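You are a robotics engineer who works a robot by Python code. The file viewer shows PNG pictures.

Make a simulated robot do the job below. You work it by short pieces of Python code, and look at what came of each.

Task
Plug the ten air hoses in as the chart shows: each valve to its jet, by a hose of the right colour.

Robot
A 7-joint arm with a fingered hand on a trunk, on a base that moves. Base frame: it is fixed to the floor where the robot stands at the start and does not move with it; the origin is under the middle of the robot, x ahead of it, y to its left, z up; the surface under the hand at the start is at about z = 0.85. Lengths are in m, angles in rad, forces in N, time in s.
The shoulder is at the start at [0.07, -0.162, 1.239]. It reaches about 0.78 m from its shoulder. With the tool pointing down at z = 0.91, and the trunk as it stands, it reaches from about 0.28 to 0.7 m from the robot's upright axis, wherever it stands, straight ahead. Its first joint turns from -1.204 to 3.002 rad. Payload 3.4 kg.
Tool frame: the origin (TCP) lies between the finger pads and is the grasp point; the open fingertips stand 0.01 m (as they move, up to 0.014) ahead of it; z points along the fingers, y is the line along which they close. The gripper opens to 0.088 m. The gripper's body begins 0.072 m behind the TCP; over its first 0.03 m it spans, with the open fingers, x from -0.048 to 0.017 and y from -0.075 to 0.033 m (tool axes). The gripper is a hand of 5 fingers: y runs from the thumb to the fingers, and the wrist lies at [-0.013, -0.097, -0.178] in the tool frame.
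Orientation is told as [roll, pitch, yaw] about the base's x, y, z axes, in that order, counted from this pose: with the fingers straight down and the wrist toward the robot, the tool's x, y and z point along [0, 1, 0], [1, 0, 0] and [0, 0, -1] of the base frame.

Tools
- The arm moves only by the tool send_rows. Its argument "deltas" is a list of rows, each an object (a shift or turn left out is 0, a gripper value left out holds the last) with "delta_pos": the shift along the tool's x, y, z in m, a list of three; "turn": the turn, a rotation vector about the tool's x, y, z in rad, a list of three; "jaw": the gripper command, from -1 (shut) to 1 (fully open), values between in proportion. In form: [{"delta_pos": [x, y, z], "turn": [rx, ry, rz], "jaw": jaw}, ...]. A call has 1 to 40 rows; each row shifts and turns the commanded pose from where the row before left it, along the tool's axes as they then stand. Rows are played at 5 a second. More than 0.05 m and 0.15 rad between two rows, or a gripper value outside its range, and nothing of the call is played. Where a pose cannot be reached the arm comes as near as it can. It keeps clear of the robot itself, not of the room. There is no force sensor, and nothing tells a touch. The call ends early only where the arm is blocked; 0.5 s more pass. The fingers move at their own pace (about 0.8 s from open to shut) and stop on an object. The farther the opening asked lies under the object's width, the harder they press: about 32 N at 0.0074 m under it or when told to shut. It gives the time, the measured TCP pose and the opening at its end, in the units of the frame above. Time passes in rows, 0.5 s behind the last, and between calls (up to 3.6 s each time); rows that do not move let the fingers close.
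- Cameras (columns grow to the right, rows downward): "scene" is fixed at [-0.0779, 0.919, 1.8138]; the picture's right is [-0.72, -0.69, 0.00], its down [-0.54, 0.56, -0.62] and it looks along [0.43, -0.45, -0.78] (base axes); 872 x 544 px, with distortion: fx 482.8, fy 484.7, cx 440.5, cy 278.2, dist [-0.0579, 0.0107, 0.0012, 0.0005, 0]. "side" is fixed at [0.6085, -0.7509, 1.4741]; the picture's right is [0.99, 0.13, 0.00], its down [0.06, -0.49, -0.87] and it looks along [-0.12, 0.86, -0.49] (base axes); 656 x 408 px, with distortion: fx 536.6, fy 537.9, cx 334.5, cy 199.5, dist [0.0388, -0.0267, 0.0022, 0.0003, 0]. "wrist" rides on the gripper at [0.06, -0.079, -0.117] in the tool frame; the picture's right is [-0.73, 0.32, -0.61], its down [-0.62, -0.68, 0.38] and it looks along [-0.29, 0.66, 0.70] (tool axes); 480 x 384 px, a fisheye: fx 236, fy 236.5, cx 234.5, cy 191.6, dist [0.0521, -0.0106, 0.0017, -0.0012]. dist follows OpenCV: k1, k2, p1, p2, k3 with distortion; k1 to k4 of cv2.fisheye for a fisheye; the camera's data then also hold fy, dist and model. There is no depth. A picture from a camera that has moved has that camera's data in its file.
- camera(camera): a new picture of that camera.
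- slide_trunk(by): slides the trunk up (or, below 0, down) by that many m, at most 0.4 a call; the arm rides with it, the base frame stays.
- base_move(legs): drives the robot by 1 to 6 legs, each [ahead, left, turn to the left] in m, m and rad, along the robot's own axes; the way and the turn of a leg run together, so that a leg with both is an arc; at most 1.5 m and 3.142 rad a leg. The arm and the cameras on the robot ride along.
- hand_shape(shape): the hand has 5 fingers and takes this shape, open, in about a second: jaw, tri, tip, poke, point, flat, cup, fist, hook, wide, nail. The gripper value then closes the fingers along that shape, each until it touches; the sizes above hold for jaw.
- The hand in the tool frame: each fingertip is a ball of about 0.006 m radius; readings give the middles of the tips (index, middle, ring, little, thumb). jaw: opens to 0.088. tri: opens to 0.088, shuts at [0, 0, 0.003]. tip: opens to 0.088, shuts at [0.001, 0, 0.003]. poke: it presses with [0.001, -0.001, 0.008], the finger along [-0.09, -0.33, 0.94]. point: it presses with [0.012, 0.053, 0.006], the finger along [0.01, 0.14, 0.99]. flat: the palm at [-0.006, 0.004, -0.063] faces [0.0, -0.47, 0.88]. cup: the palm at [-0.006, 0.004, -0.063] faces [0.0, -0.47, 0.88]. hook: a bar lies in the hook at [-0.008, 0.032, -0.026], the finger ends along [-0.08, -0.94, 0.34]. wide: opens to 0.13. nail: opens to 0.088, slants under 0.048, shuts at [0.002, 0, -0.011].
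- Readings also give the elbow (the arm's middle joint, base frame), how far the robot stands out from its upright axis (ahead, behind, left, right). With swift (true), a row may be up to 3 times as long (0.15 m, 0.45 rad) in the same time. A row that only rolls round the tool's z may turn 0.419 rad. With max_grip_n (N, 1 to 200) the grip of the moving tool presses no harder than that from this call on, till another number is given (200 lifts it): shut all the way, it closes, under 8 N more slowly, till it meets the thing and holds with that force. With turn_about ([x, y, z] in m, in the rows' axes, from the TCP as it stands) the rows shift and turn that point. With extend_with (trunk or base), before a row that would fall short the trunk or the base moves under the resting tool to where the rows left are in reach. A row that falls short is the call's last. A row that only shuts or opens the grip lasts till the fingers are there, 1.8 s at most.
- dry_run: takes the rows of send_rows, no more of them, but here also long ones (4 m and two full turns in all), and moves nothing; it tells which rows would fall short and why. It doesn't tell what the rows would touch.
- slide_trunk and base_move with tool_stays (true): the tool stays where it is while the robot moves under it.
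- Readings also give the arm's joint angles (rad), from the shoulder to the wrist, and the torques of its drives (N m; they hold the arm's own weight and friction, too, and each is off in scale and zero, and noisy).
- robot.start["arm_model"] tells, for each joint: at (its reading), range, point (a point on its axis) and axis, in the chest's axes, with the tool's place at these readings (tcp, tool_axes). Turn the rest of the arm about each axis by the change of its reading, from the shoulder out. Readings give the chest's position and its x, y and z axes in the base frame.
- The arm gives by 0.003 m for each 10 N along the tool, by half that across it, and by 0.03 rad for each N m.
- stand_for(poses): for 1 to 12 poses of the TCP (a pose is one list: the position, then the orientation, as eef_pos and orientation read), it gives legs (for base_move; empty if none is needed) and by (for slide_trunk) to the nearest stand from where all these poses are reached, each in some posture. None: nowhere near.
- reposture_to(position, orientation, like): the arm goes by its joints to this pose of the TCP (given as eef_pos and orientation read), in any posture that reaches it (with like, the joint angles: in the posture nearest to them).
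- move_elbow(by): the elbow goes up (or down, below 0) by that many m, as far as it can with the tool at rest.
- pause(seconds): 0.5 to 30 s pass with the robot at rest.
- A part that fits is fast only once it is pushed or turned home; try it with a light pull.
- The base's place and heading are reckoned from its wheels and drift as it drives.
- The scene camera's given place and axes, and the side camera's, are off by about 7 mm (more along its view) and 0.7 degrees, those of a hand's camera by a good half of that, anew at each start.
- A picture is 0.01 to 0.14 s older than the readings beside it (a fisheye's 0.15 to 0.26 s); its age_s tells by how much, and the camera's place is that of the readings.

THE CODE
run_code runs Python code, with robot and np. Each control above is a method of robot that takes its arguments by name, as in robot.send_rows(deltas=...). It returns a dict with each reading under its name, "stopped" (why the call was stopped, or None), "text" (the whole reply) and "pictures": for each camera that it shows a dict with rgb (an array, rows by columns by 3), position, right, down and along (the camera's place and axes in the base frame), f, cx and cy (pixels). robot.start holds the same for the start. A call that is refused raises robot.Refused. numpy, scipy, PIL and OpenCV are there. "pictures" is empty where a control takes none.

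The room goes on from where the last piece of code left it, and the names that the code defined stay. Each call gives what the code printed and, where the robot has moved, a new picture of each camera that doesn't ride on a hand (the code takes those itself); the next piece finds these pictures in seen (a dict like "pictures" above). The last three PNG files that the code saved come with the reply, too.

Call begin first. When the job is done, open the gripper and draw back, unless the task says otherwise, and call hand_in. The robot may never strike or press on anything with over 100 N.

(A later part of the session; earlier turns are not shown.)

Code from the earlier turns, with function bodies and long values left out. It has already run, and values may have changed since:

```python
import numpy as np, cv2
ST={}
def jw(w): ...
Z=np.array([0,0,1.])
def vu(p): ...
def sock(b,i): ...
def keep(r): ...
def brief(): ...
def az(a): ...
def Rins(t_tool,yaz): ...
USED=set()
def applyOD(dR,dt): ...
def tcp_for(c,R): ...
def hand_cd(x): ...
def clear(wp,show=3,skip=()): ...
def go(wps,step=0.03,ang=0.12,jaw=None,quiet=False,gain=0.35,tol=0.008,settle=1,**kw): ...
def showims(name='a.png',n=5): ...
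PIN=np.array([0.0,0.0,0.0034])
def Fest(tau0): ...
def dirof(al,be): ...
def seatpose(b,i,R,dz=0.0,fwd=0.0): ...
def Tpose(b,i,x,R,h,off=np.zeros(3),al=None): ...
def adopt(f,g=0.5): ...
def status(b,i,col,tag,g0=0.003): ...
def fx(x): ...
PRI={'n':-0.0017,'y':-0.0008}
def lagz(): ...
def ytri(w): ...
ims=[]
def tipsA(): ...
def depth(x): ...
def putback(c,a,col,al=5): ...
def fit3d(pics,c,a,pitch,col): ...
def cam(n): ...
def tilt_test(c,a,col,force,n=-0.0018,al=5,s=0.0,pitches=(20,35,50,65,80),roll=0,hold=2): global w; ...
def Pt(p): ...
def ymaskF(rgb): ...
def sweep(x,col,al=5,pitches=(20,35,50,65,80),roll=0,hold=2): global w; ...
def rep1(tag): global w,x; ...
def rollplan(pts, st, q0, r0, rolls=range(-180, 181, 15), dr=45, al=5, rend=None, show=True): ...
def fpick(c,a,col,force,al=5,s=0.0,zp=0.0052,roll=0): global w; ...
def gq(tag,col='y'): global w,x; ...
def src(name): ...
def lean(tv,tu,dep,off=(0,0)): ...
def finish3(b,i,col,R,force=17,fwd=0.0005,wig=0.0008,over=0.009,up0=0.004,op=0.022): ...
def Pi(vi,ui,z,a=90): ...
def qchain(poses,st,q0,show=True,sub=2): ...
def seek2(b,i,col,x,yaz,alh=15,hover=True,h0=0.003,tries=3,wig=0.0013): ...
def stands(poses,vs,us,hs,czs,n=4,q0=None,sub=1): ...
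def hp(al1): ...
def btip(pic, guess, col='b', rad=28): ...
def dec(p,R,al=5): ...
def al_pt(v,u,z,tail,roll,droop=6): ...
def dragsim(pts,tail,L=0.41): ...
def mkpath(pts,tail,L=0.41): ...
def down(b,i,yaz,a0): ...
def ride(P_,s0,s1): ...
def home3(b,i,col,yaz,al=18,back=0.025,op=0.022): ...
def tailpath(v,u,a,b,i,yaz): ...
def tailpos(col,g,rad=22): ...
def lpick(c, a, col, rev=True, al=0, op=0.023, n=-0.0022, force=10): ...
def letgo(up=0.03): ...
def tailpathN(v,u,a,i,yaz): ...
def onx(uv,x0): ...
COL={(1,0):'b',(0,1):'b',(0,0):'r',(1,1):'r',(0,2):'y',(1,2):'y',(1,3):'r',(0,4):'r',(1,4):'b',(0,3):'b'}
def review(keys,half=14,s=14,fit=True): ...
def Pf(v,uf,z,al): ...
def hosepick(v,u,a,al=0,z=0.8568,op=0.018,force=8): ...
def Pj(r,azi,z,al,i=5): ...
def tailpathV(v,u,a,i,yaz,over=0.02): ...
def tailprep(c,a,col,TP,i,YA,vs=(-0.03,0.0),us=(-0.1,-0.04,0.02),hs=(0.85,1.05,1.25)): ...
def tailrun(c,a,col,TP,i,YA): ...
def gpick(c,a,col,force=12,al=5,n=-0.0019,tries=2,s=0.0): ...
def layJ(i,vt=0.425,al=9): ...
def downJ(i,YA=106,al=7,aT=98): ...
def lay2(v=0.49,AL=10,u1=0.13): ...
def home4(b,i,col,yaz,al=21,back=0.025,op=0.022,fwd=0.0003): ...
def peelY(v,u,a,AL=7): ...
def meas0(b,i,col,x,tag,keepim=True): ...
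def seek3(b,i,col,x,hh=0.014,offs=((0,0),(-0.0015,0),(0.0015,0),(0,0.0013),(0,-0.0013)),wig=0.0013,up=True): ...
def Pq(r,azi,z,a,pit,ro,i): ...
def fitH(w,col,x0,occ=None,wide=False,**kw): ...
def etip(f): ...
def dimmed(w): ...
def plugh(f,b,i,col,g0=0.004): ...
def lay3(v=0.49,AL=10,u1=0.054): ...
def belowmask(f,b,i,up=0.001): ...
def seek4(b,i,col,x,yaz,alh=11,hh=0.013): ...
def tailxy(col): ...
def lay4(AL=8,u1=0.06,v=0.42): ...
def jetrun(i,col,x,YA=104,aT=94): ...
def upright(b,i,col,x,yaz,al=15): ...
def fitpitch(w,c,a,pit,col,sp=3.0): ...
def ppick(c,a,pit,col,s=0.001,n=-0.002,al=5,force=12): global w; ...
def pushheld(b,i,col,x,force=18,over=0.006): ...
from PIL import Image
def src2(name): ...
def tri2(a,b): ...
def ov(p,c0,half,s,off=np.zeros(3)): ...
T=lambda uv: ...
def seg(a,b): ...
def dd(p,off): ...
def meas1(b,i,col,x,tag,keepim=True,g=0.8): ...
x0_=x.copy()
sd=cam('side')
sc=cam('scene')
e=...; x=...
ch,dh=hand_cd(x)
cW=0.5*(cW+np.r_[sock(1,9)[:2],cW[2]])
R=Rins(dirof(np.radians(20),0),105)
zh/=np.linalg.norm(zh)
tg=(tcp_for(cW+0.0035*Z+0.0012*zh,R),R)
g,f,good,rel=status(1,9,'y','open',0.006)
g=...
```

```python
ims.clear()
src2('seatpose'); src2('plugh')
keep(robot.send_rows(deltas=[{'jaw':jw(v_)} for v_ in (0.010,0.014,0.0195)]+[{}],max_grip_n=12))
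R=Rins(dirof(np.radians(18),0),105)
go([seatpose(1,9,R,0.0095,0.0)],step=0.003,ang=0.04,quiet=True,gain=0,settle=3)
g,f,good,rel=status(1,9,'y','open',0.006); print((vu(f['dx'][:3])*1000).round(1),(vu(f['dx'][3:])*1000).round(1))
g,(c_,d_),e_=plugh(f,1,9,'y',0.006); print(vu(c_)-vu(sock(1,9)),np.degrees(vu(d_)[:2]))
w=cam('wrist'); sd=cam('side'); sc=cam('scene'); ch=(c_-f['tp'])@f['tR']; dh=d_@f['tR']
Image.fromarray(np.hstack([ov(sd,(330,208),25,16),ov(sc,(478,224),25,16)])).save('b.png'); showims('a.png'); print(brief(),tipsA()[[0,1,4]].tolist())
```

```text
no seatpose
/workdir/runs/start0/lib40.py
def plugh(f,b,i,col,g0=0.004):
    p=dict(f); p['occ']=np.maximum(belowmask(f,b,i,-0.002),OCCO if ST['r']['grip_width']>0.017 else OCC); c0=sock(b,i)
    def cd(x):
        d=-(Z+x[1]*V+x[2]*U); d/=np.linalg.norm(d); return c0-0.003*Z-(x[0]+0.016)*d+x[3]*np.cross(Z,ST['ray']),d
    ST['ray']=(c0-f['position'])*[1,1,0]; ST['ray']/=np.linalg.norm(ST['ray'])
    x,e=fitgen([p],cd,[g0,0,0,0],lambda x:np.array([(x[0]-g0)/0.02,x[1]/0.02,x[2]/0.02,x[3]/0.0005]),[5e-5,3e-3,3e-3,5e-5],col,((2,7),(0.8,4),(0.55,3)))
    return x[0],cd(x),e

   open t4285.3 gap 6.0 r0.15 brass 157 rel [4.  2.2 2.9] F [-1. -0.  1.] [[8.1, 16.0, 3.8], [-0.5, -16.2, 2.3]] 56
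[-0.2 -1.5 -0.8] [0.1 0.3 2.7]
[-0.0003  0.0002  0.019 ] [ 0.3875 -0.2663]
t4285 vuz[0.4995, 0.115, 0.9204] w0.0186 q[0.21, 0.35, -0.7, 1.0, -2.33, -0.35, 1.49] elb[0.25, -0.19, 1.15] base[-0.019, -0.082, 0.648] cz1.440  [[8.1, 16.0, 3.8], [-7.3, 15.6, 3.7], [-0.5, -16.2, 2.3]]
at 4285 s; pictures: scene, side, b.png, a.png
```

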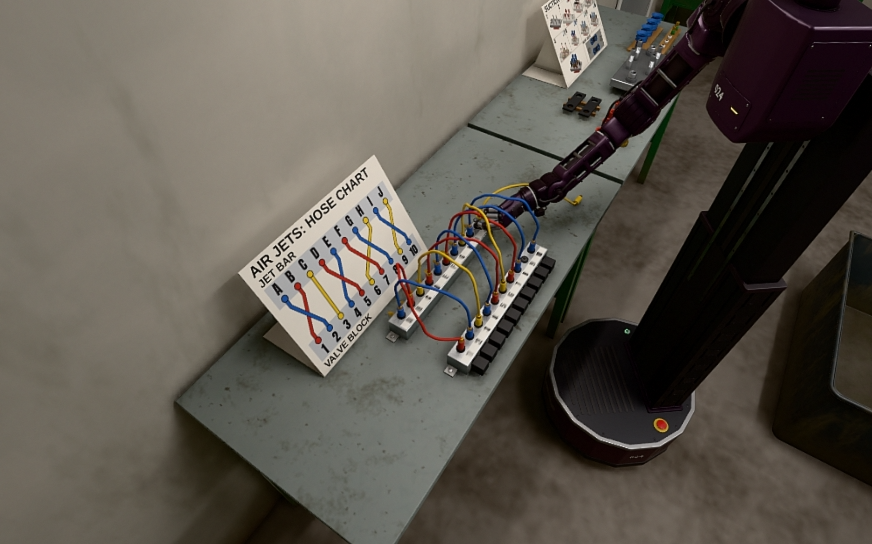

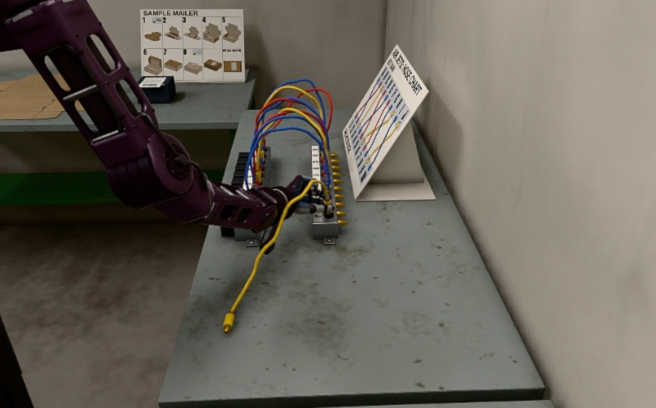

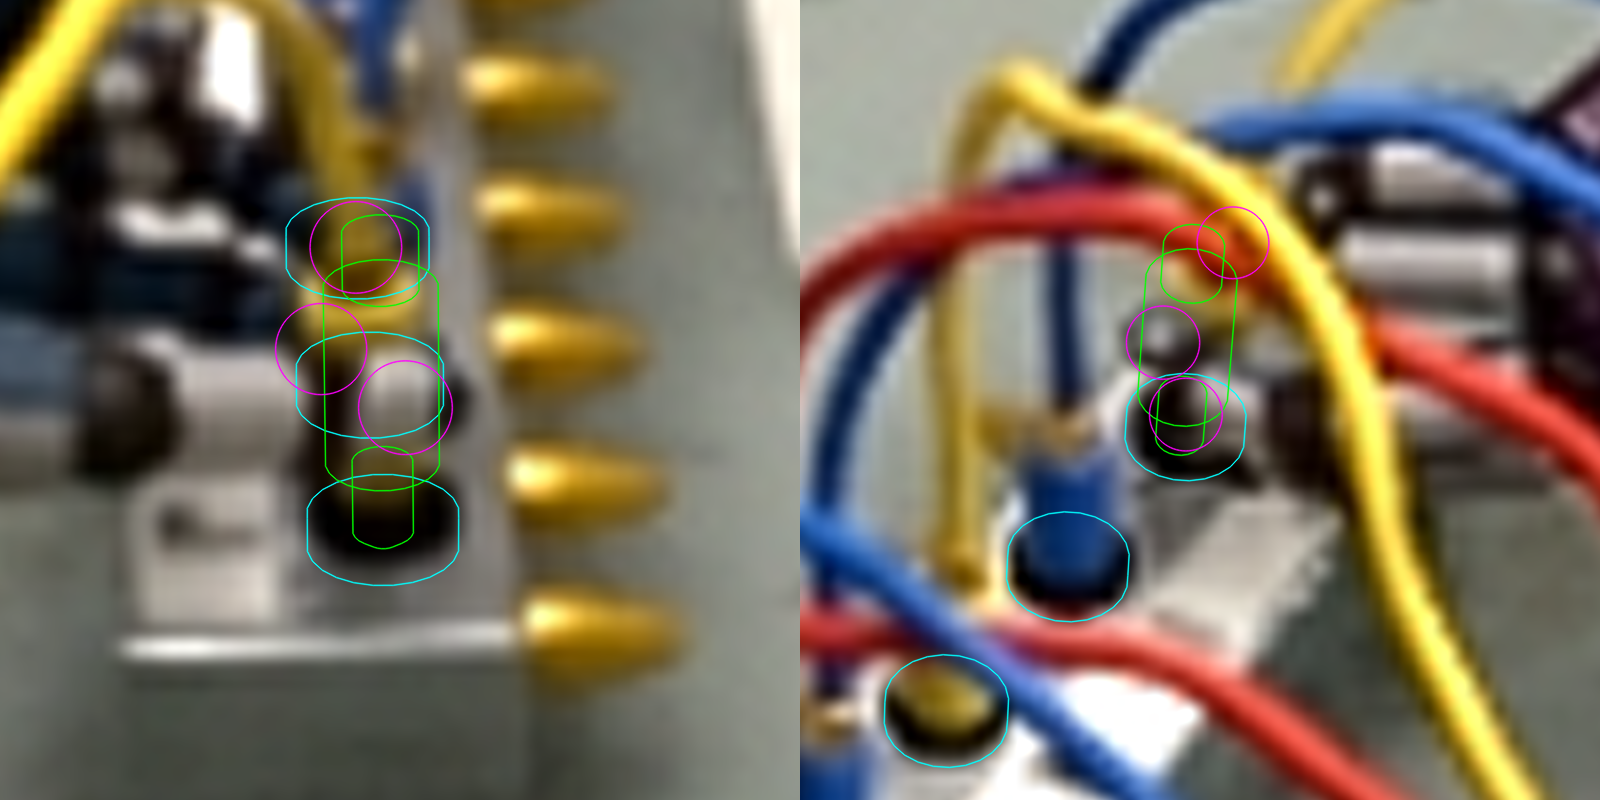

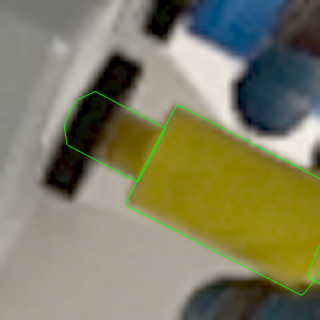

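```python
ims.clear()
adopt(f,0.6)
R=Rins(dirof(np.radians(20),0),105); ST['tau0']=np.array(ST['r']['joint torques'])
ok=finish3(1,9,'y',R,force=19,fwd=0.0006,op=0.0205,up0=0.0035); print(ok)
showims('a.png'); print(brief(),tipsA()[[0,1,4]].tolist())
```

```text
open t4286.2 gap 5.7 r0.15 brass 160 rel [ 4.  -0.2  5.3] F [ 0. -0.  0.] [[8.1, 16.0, 3.8], [-0.5, -16.2, 2.3]] 56
   push lag 7.5 t4291.3 gap 5.9 r0.28 brass 167 rel [-0.6  0.9 -9.8] F [ -9.  -3. -14.] [[9.4, 7.2, 4.4], [-5.2, -5.9, -0.1]] 42
   more lag 7.7 t4293.4 gap 5.9 r0.35 brass 158 rel [ -0.9   0.8 -11.4] F [ -7.  -4. -15.] [[9.8, 6.1, 3.9], [-3.7, -5.7, 0.9]] 44
   more lag 7.3 t4295.5 gap 6.1 r0.36 brass 166 rel [ -1.6   0.3 -12. ] F [ -7.  -3. -18.] [[9.7, 4.1, 3.5], [-5.4, -5.4, 0.5]] 40
False
t4298 vuz[0.5019, 0.1163, 0.9101] w0.0190 q[0.25, 0.35, -0.77, 0.93, -2.3, -0.36, 1.53] elb[0.26, -0.18, 1.15] base[-0.02, -0.083, 0.648] cz1.439  [[7.8, 16.6, 3.1], [-7.1, 17.0, 4.1], [-0.1, -16.8, 3.0]]
at 4299 s; pictures: scene, side, a.png
```

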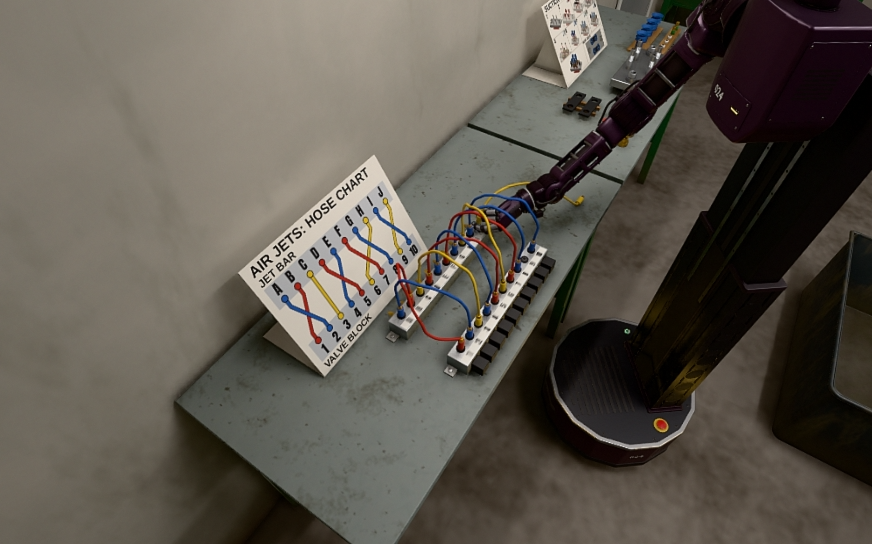

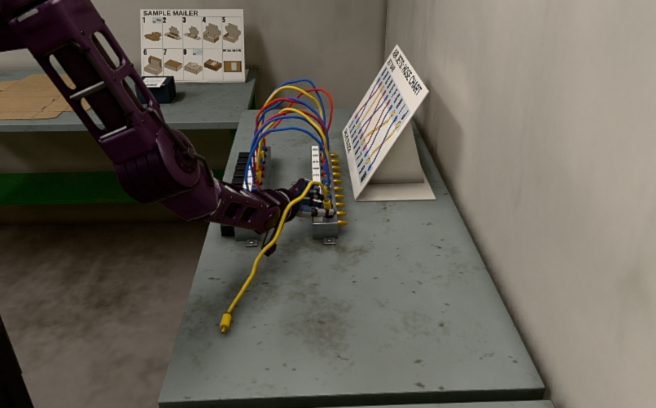

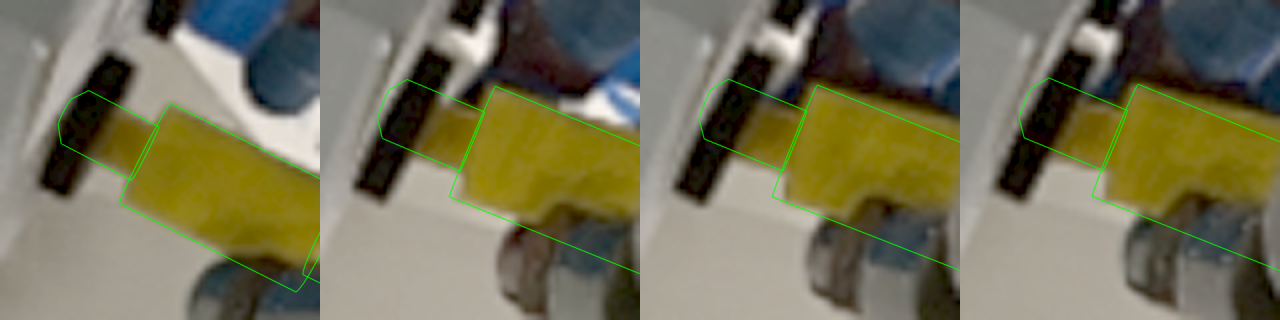

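```python
ims.clear()
R=ST['R']; zh=R[:,2]*[1,1,0]; zh/=np.linalg.norm(zh)
go([seatpose(1,9,R,0.0095,-0.003),seatpose(1,9,R,0.011,-0.017)],step=0.004,quiet=True,gain=0,settle=3)
g,f,good,rel=status(1,9,'y','back',0.006); print((vu(f['dx'][:3])*1000).round(1),(vu(f['dx'][3:])*1000).round(1))
g,(c_,d_),e_=plugh(f,1,9,'y',0.006)
w=cam('wrist'); sd=cam('side'); sc=cam('scene'); ch=(c_-w['tp'])@w['tR']; dh=d_@w['tR']
Image.fromarray(np.hstack([ov(sd,(330,208),25,16),ov(sc,(478,224),25,16)])).save('b.png'); showims('a.png')
c3,d3,a3,p3=fit3d([sd,f],c_,20,88,'y'); print(vu(c3)-vu(sock(1,9)),np.degrees(vu(d3)[:2]))
```

```text
back t4300.6 gap 6.2 r0.17 brass 133 rel [-1.   0.5 15.4] F [ 1.  1. -1.] [[7.8, 16.6, 3.1], [-0.1, -16.8, 3.0]] 63
[-0.8  0.2  0.5] [0.9 1.1 3.2]
fit3d [0.5034 0.1155 0.9147] [46.6 59.6] r0.20
[-0.0007 -0.0008  0.0199] [19.9319 21.0569]
at 4301 s; pictures: scene, side, b.png, a.png
```

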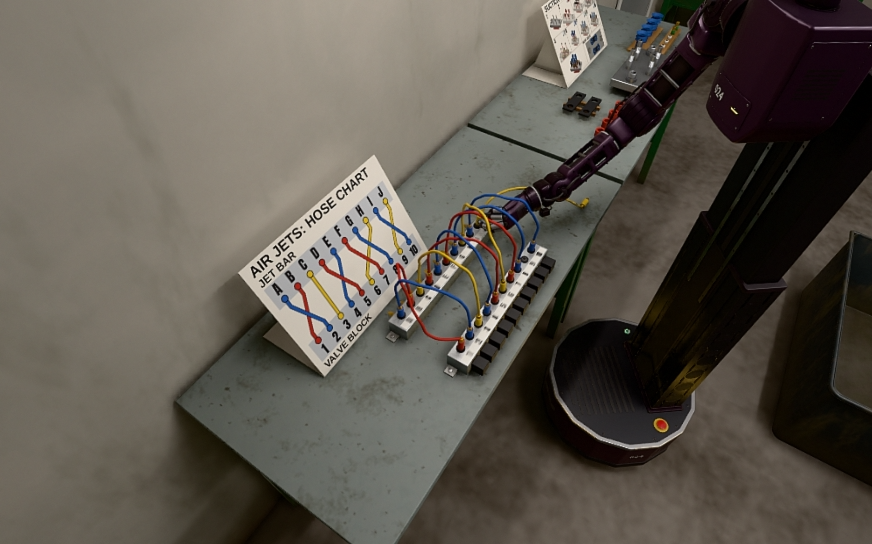

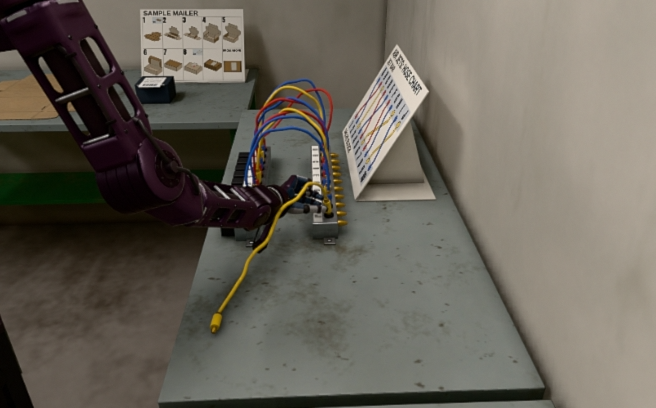

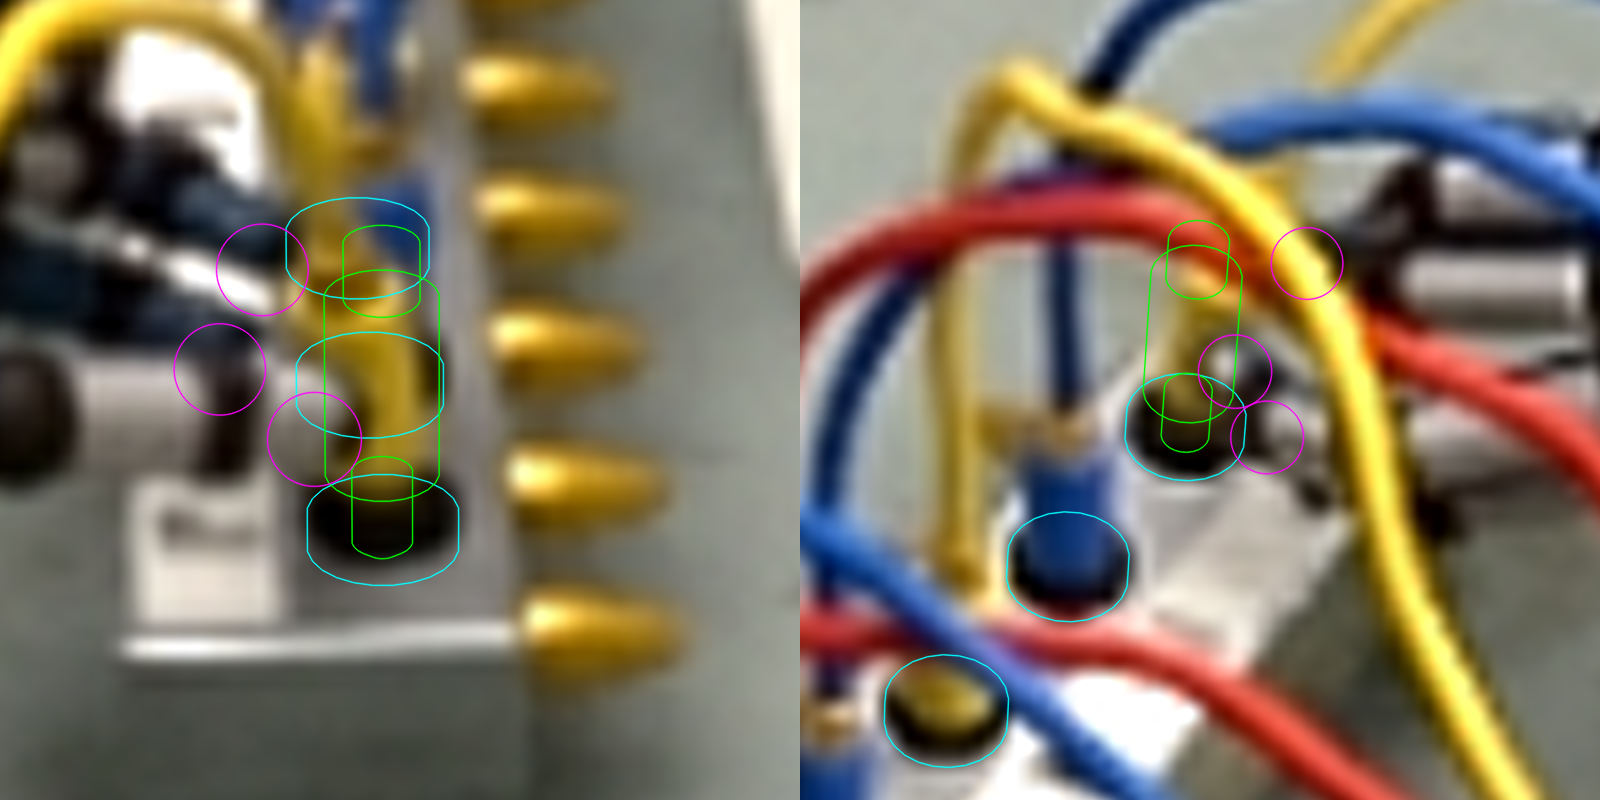

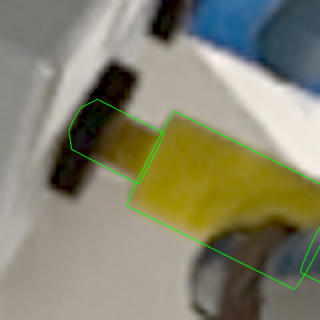

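```python
ims.clear()
adopt(f,0.5)
Ra=Rins(dirof(np.radians(13),0),105); Rb=Rins(dirof(np.radians(20),0),105); zh=Rb[:,2]*[1,1,0]; zh/=np.linalg.norm(zh); yv=Rb[:,1]
pa=seatpose(1,9,Ra,0.0085,-0.0048)[0]-0.002*yv
clear([(ST['p'],ST['R']),(pa,Ra)],3)
go([(pa-0.004*zh,Ra),(pa,Ra)],step=0.004,ang=0.05,quiet=True,gain=0,settle=3)
g,f,good,rel=status(1,9,'y','open',0.006)
keep(robot.send_rows(deltas=[{'jaw':-1},{'jaw':-1},{}],max_grip_n=8)); ST['tau0']=np.array(ST['r']['joint torques']); print(tipsA()[[0,1,4]].tolist(),ST['r']['grip_width'])
pb=seatpose(1,9,Rb,0.008,0.0005)[0]
go([(pb,Rb)],step=0.002,ang=0.03,quiet=True,gain=0,settle=3,max_grip_n=12)
g,f,good,rel=status(1,9,'y','upright',0.006)
PRI['n']=0.0; x=fitH(cam('wrist'),'y',np.array([0.003,0,-0.0005,np.radians(20),-0.03]),occ=belowmask(f,1,9),wide=True); print(fx(x),ST['he'])
w=cam('wrist'); sd=cam('side'); sc=cam('scene'); ch=(sock(1,9)+0.019*Z-w['tp'])@w['tR']; dh=-Z@w['tR']
Image.fromarray(np.hstack([ov(sd,(330,208),25,16),ov(sc,(478,224),25,16)])).save('b.png'); showims('a.png'); print(brief(),tipsA()[[0,1,4]].tolist())
```

```text
clear [('plug1_8', 17, 'idip', '2/2'), ('plug1_9', 19, 'mdip', '2/2'), ('jet', 20, 'idip', '2/2')]
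   open t4302.1 gap 7.9 r0.21 brass 135 rel [-0.8  2.2  5.6] F [ 0.  1. -0.] [[7.8, 16.6, 3.1], [-0.1, -16.8, 3.0]] 39
[[7.1, 10.4, 2.7], [-7.7, 10.8, 3.6], [-0.4, -10.6, 2.4]] 0.0093
   upright t4305.5 gap 7.4 r0.18 brass 150 rel [0.1 0.1 2.2] F [-0. -1.  0.] [[7.7, 10.4, 2.8], [-0.4, -10.6, 2.4]] 53
[ 0.2  1.5 -0.4] [11.2 -2.3] 0.146165380434255
t4306 vuz[0.4995, 0.1149, 0.9185] w0.0102 q[0.22, 0.36, -0.73, 1.0, -2.27, -0.33, 1.46] elb[0.26, -0.19, 1.16] base[-0.02, -0.083, 0.648] cz1.439  [[7.7, 10.4, 2.8], [-7.5, 11.0, 3.2], [-0.4, -10.6, 2.4]]
at 4306 s; pictures: scene, side, b.png, a.png
```

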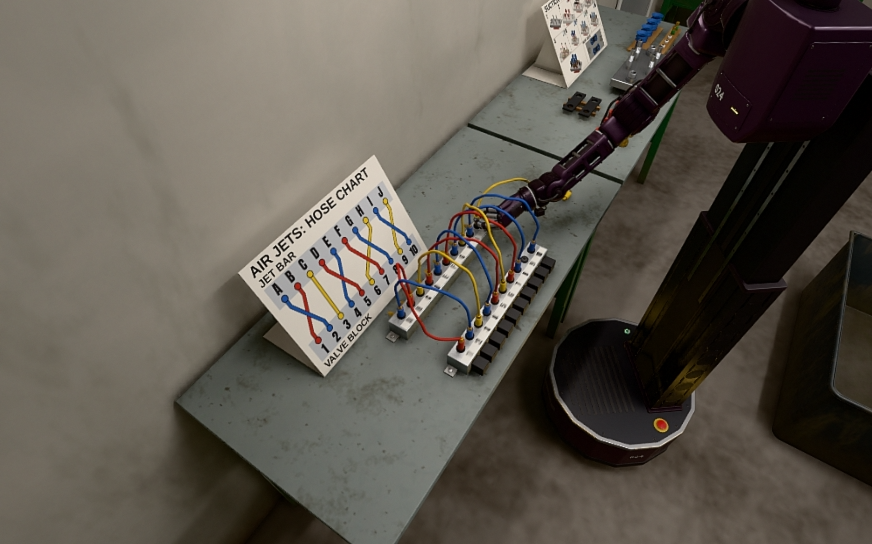

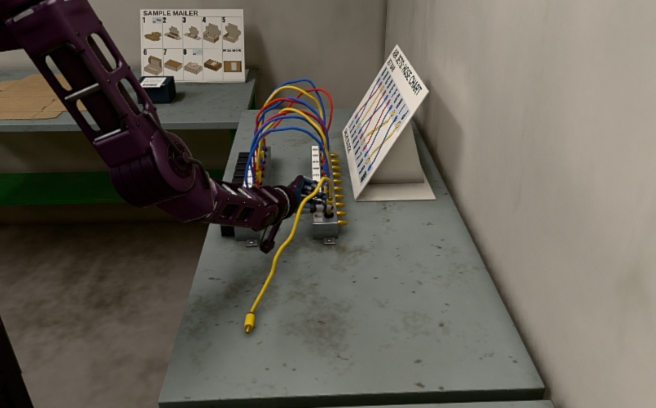

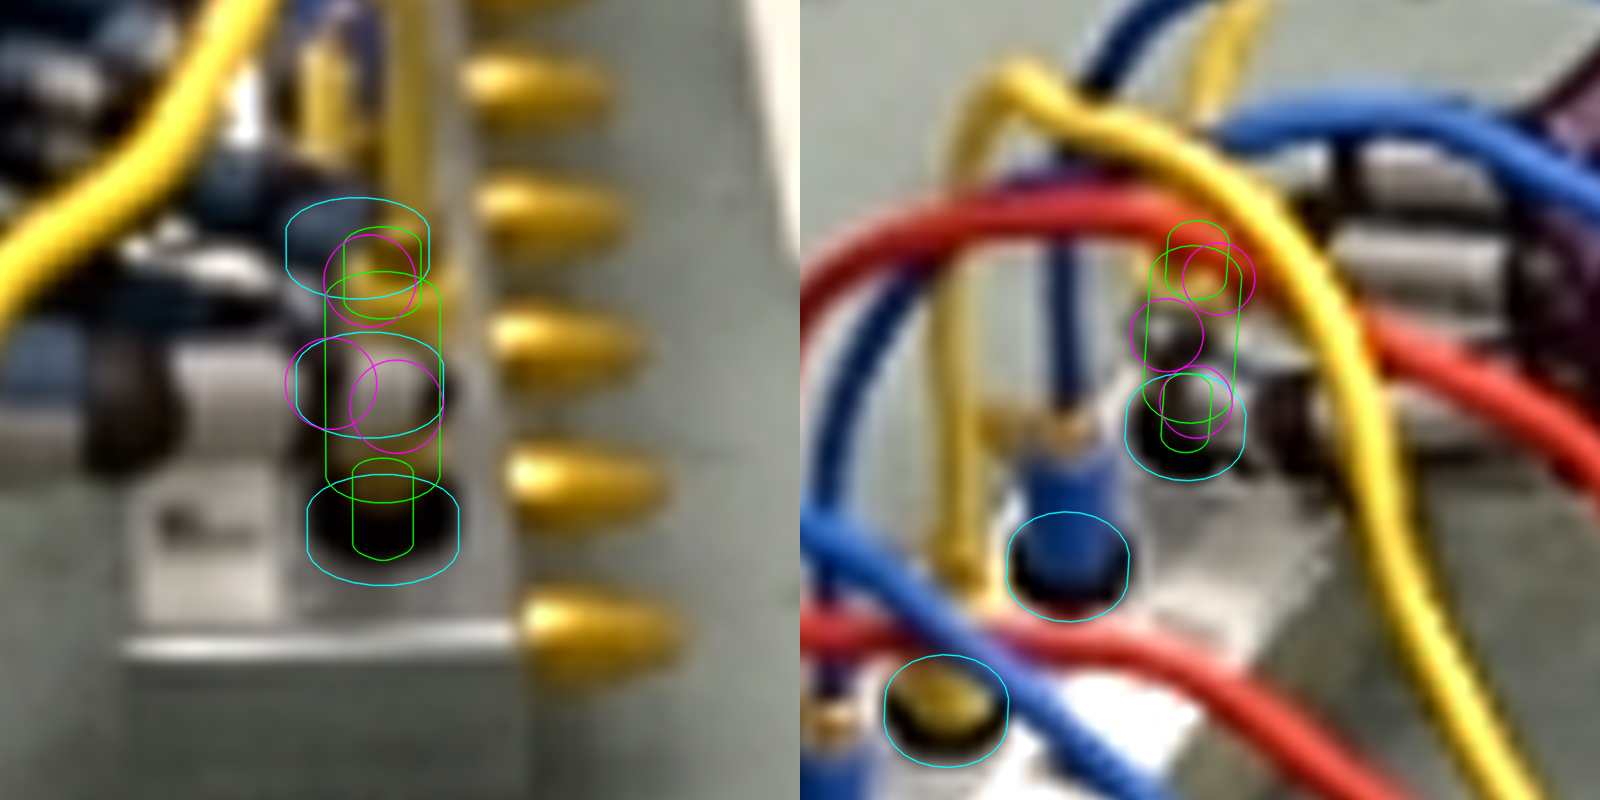

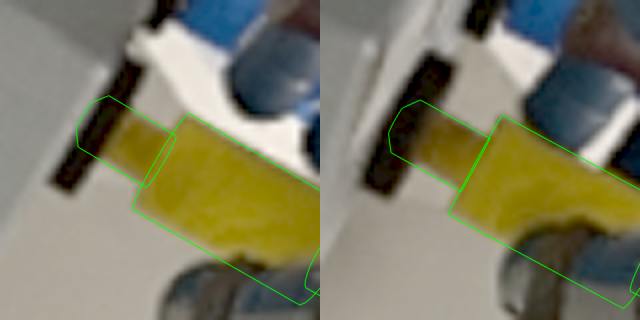

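```python
ims.clear()
R=Rins(dirof(np.radians(17),0),105)
go([(ST['p']+ST['R']@PIN-R@PIN-0.0015*zh-0.001*Z,R)],step=0.002,ang=0.03,quiet=True,gain=0,settle=2)
ST['tau0']=np.array(ST['r']['joint torques']); p0=ST['p'].copy(); l0=lagz()
x=fitH(cam('wrist'),'y',x,occ=belowmask(f,1,9),wide=True); print(fx(x),ST['he'])
for D0,D1 in ((0,0.006),(0.006,0.010),(0.010,0.0135)):
    n=int(np.ceil((D1-D0)/0.0016))
    go([(p0-(D0+(D1-D0)*k/n)*(Z+0.1*zh)+(0.0007*az(135*k) if k<n else 0),R) for k in range(1,n+1)],step=0.004,quiet=True,gain=0,max_grip_n=18,settle=2)
    g,f,good,rel=status(1,9,'y','push lag %.1f'%((lagz()-l0)*1000),0.003)
    if g<0.0016 or Fest(ST['tau0'])[2]<-24 or rel[0]<-0.0075 or abs(rel[2])>0.007: break
w=cam('wrist'); sd=cam('side'); sc=cam('scene'); ch=(sock(1,9)+(0.013+g)*Z-w['tp'])@w['tR']; dh=-Z@w['tR']
go([(ST['p']+(max(lagz()-l0,0)+0.0005)*Z,R)],step=0.004,quiet=True,gain=0,settle=1,max_grip_n=12)
Image.fromarray(np.hstack([ov(sd,(330,208),25,16),ov(sc,(478,224),25,16)])).save('b.png'); showims('a.png'); print(brief(),tipsA()[[0,1,4]].tolist())
```

```text
[-0.   1.8 -0.4] [11.1 -2.2] 0.16009108717885667
   push lag 3.1 t4308.9 gap 5.4 r0.22 brass 158 rel [-2.   0.4  3.3] F [ 1. -0. -5.] [[6.0, 9.8, 2.9], [-1.5, -11.0, 2.2]] 63
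   push lag -0.2 t4310.8 gap 4.7 r0.50 brass 92 rel [-8.1 -1.4  5.1] F [ 3.  1. -0.] [[7.1, 6.9, 2.1], [2.5, -7.1, 0.7]] 35
t4312 vuz[0.4934, 0.1136, 0.9071] w0.0074 q[0.25, 0.33, -0.81, 0.87, -2.31, -0.46, 1.52] elb[0.25, -0.18, 1.15] base[-0.02, -0.083, 0.648] cz1.439  [[7.1, 7.6, 2.5], [-6.4, 9.1, 2.1], [0.7, -8.1, 2.6]]
at 4312 s; pictures: scene, side, b.png, a.png
```

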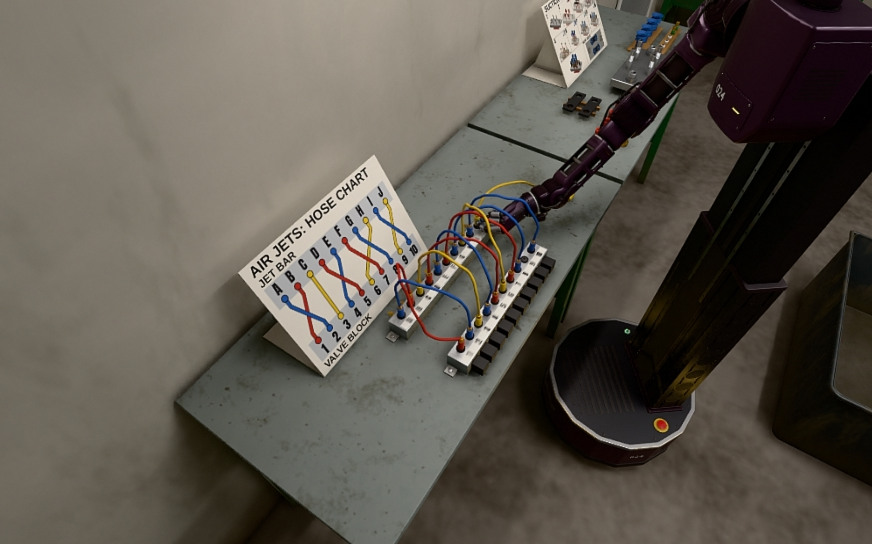

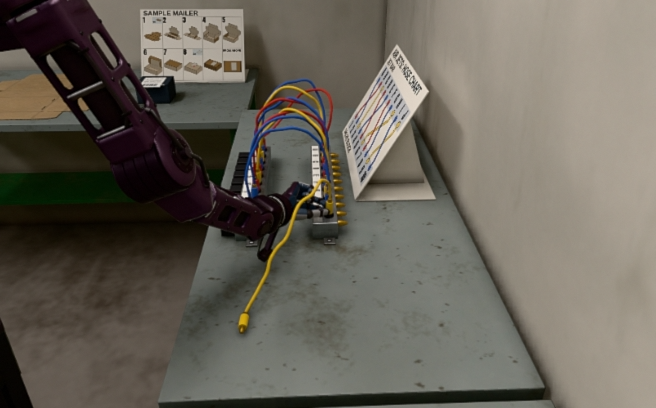

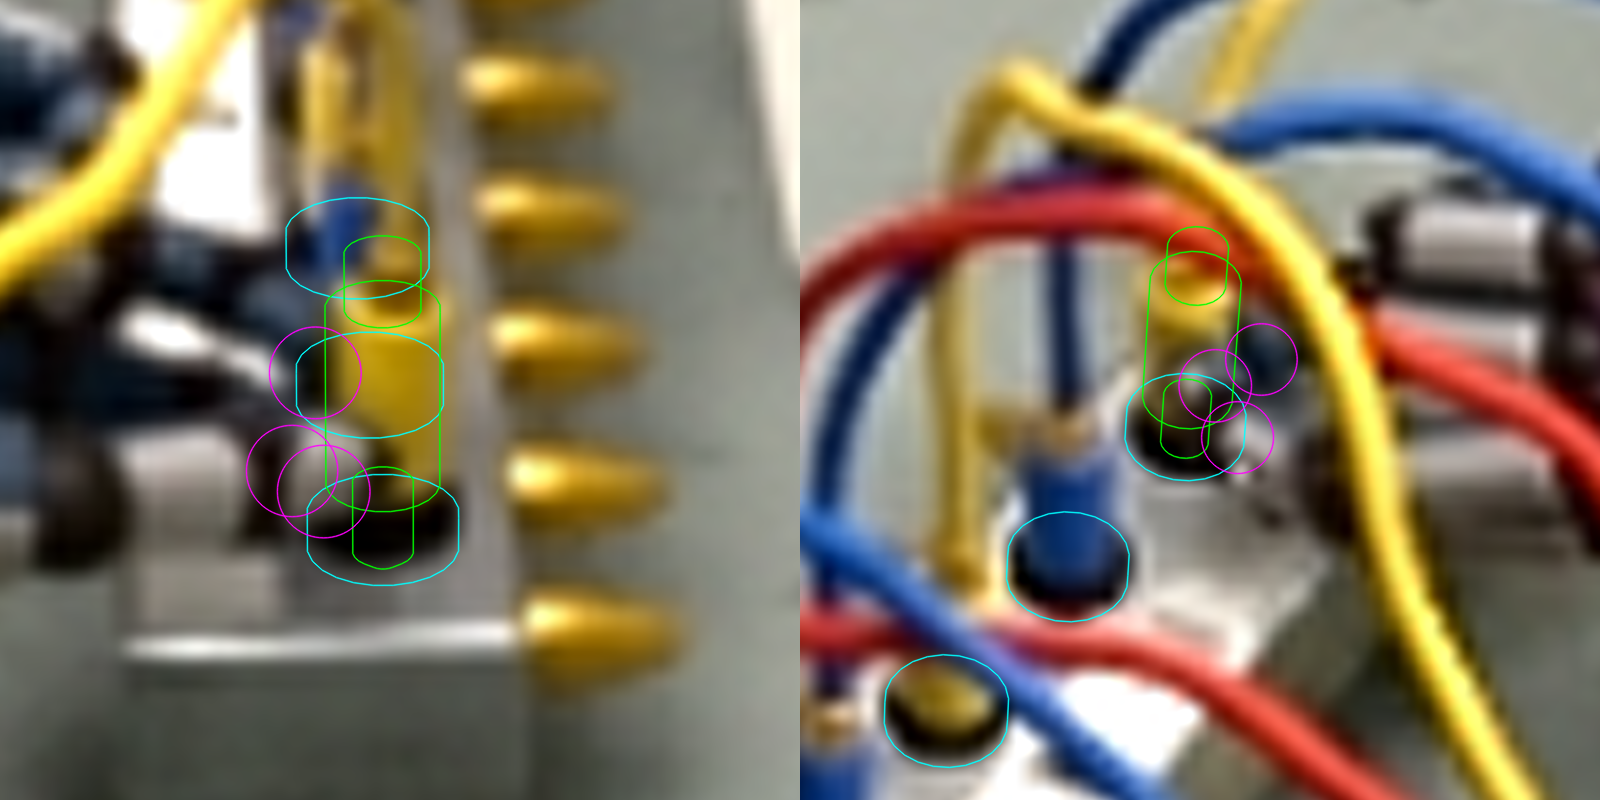

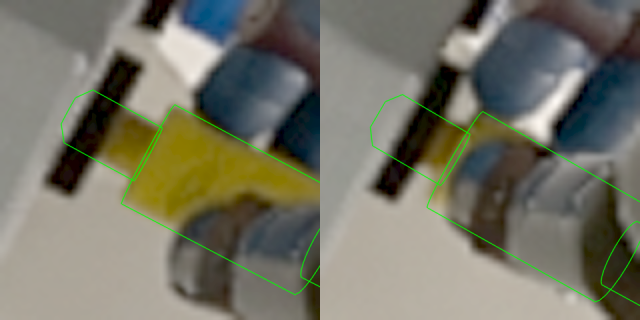

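```python
ims.clear()
def regrip(b,i,col,R,fwd,up=0.0095,yo=0.0,op=0.0195):
    keep(robot.send_rows(deltas=[{'jaw':jw(v_)} for v_ in (0.013,op)]+[{}],max_grip_n=12))
    go([(seatpose(b,i,R,up,fwd)[0]+yo*R[:,1],R)],step=0.003,ang=0.04,quiet=True,gain=0,settle=3)
    keep(robot.send_rows(deltas=[{'jaw':-1},{'jaw':-1},{}],max_grip_n=7)); ST['tau0']=np.array(ST['r']['joint torques'])
    w=cam('wrist'); PRI['n']=-0.0008; PRI['y']=ytri(w)/1000+0.0003; PRI['be']=-0.03
    x=fitH(w,col,np.array([0.003,-0.0008,PRI['y'],np.arctan2(-R[2,2],-R[2,0])+0.05,-0.03]),occ=belowmask(w,b,i),wide=True,sn=0.002)
    x,e=meas0(b,i,col,x,'regrip'); print('    ',depth(x),tipsA()[[0,1,4]].tolist(),ST['r']['grip_width']); return x,e
R=Rins(dirof(np.radians(16),0),105)
x,e=regrip(1,9,'y',R,-0.0017,yo=-0.0005)
w=cam('wrist'); sd=cam('side'); sc=cam('scene'); ch,dh=hand_cd(x)
Image.fromarray(np.hstack([ov(sd,(330,208),25,16),ov(sc,(478,224),25,16)])).save('b.png'); showims('a.png'); print(brief())
```

```text
regrip [ 6.   3.2 -0.4] [11.9 -0.9] r0.19 ray -3.1 side -0.2 z -9.0 tilt [-4. -2.] F [0. 0. 0.]
     [-4.8 -1.2 -3.9] [[9.0, 10.5, 3.8], [-6.7, 9.9, 4.2], [0.4, -10.4, 3.0]] 0.0071
t4317 vuz[0.4979, 0.1147, 0.9175] w0.0071 q[0.22, 0.35, -0.76, 0.95, -2.29, -0.43, 1.46] elb[0.25, -0.19, 1.16] base[-0.02, -0.083, 0.648] cz1.440
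at 4317 s; pictures: scene, side, b.png, a.png
```

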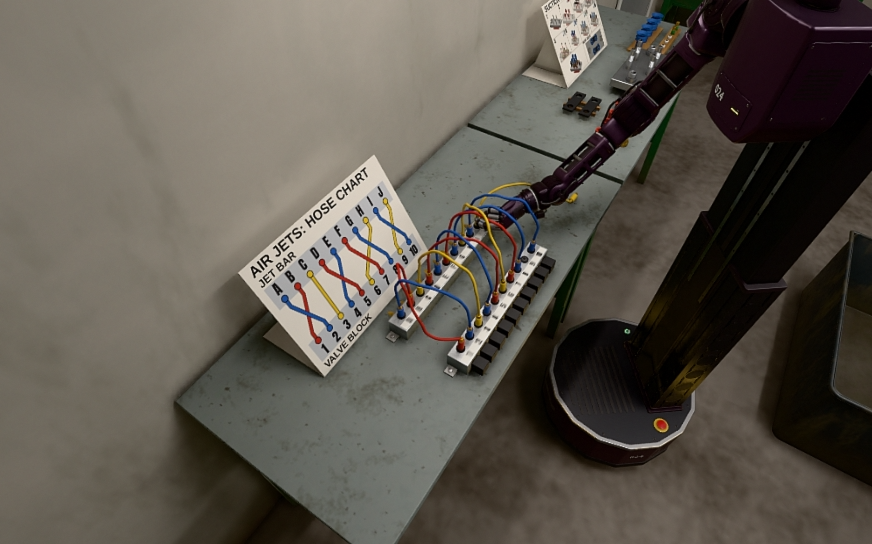

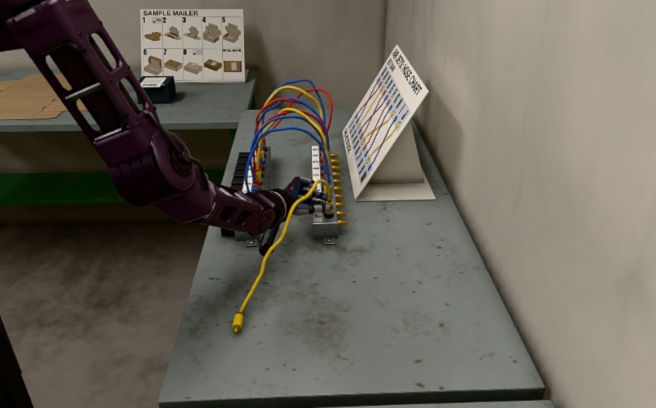

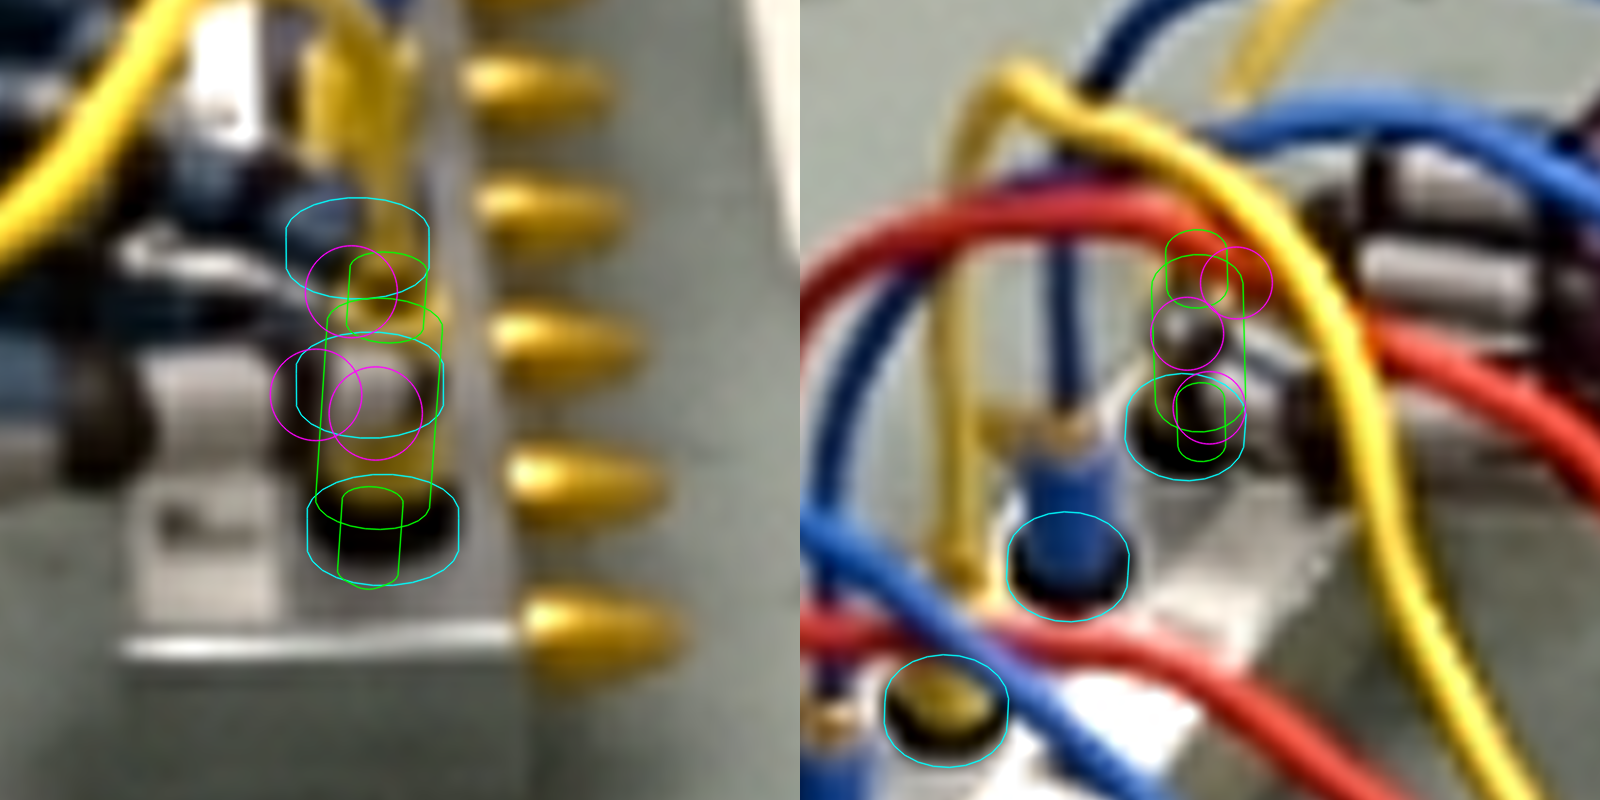

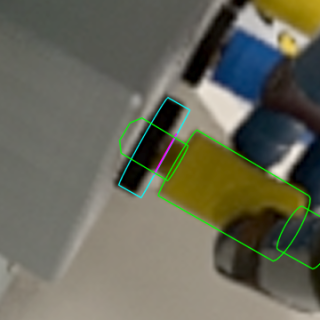

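```python
ims.clear()
R=Rins(dirof(np.radians(18),0),105)
x,e=regrip(1,9,'y',R,0.0018,up=0.006,yo=-0.0003)
if -0.003<x[1]<0.001:
    g=pushheld(1,9,'y',x,over=0.008)
    if g<0.0016:
        go([(ST['p']+0.0055*Z,ST['R'])],step=0.003,quiet=True,gain=0,settle=3); r_=status(1,9,'y','pull',0.001); go([(ST['p']-0.004*Z,ST['R'])],quiet=True,gain=0,settle=1)
showims('a.png'); print(brief())
```

```text
regrip [ 2.1 -1.  -0.6] [12.1 -1.5] r0.12 ray -2.8 side 0.1 z -7.8 tilt [-5. -3.] F [0. 0. 0.]
     [-0.1  2.2 -0.3] [[7.8, 9.8, 4.1], [-6.4, 9.9, 3.4], [-0.1, -12.4, 2.2]] 0.0081
   start t4321.2 gap 3.8 r0.20 brass 171 rel [2.3 0.  0.5] F [0. 0. 0.] [[7.8, 9.8, 4.1], [-0.1, -12.4, 2.2]] 50
   push lag 7.3 t4323.5 gap 0.2 r0.23 brass 195 rel [ 1.1 -1.2 -1.1] F [ -1.  -2. -12.] [[7.4, 9.1, 4.3], [-1.6, -12.2, 3.0]] 40
   pull t4326.2 gap -0.1 r0.17 brass 204 rel [7.  0.9 1.5] F [0. 1. 6.] [[7.0, 10.0, 4.2], [3.6, -12.0, 2.1]] 50
t4327 vuz[0.5015, 0.1173, 0.9148] w0.0073 q[0.24, 0.34, -0.75, 0.93, -2.33, -0.4, 1.52] elb[0.26, -0.18, 1.15] base[-0.02, -0.083, 0.648] cz1.439
at 4327 s; pictures: scene, side, a.png
```

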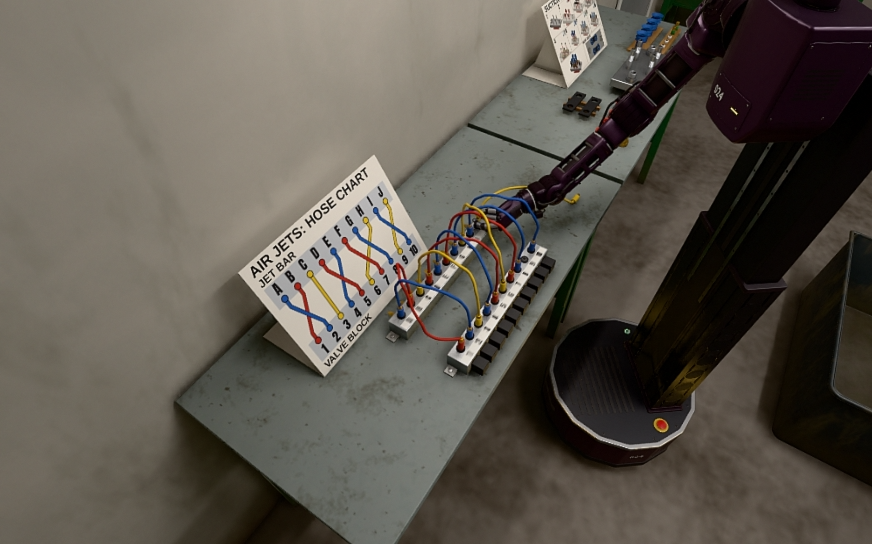

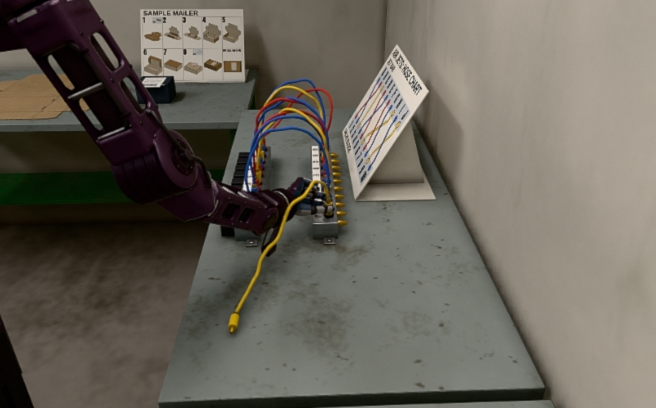

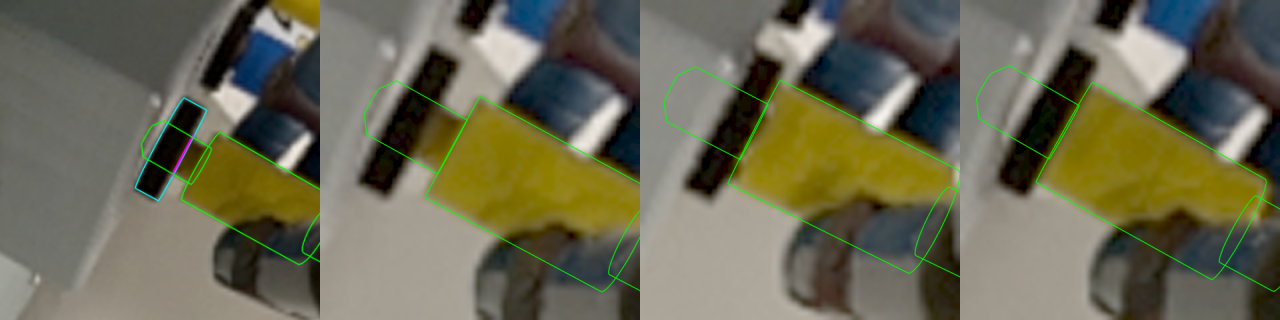

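```python
ims.clear()
USED.add((1,9)); COL[(1,9)]='y'
keep(robot.send_rows(deltas=[{'jaw':jw(0.014)},{'jaw':jw(0.022)},{}],max_grip_n=12))
R=ST['R']; zh=R[:,2]*[1,1,0]; zh/=np.linalg.norm(zh)
go([(ST['p']-0.008*zh+0.006*Z,R),(ST['p']-0.025*zh+0.02*Z,R)],step=0.008,quiet=True,settle=3); r_=status(1,9,'y','free',0.0)
print(brief(),tailxy('y'), vu(cam('wrist')['position']))
w=cam('wrist'); Image.fromarray(w['rgb']).resize((960,768),Image.LANCZOS).save('wbig.png'); showims('a.png')
```

```text
free t4330.6 gap -0.3 r0.10 brass 183 rel [15.9  0.1 30. ] F [-3. -1.  1.] [[7.8, 18.7, 4.0], [-0.4, -17.6, 2.6]] 42
t4331 vuz[0.4785, 0.1108, 0.9334] w0.0206 q[0.09, 0.34, -0.59, 1.17, -2.28, -0.26, 1.33] elb[0.23, -0.21, 1.15] base[-0.02, -0.083, 0.648] cz1.439  [ 0.3224 -0.1718] [ 0.3657 -0.0067  0.9165]
at 4331 s; pictures: scene, side, wbig.png, a.png
```

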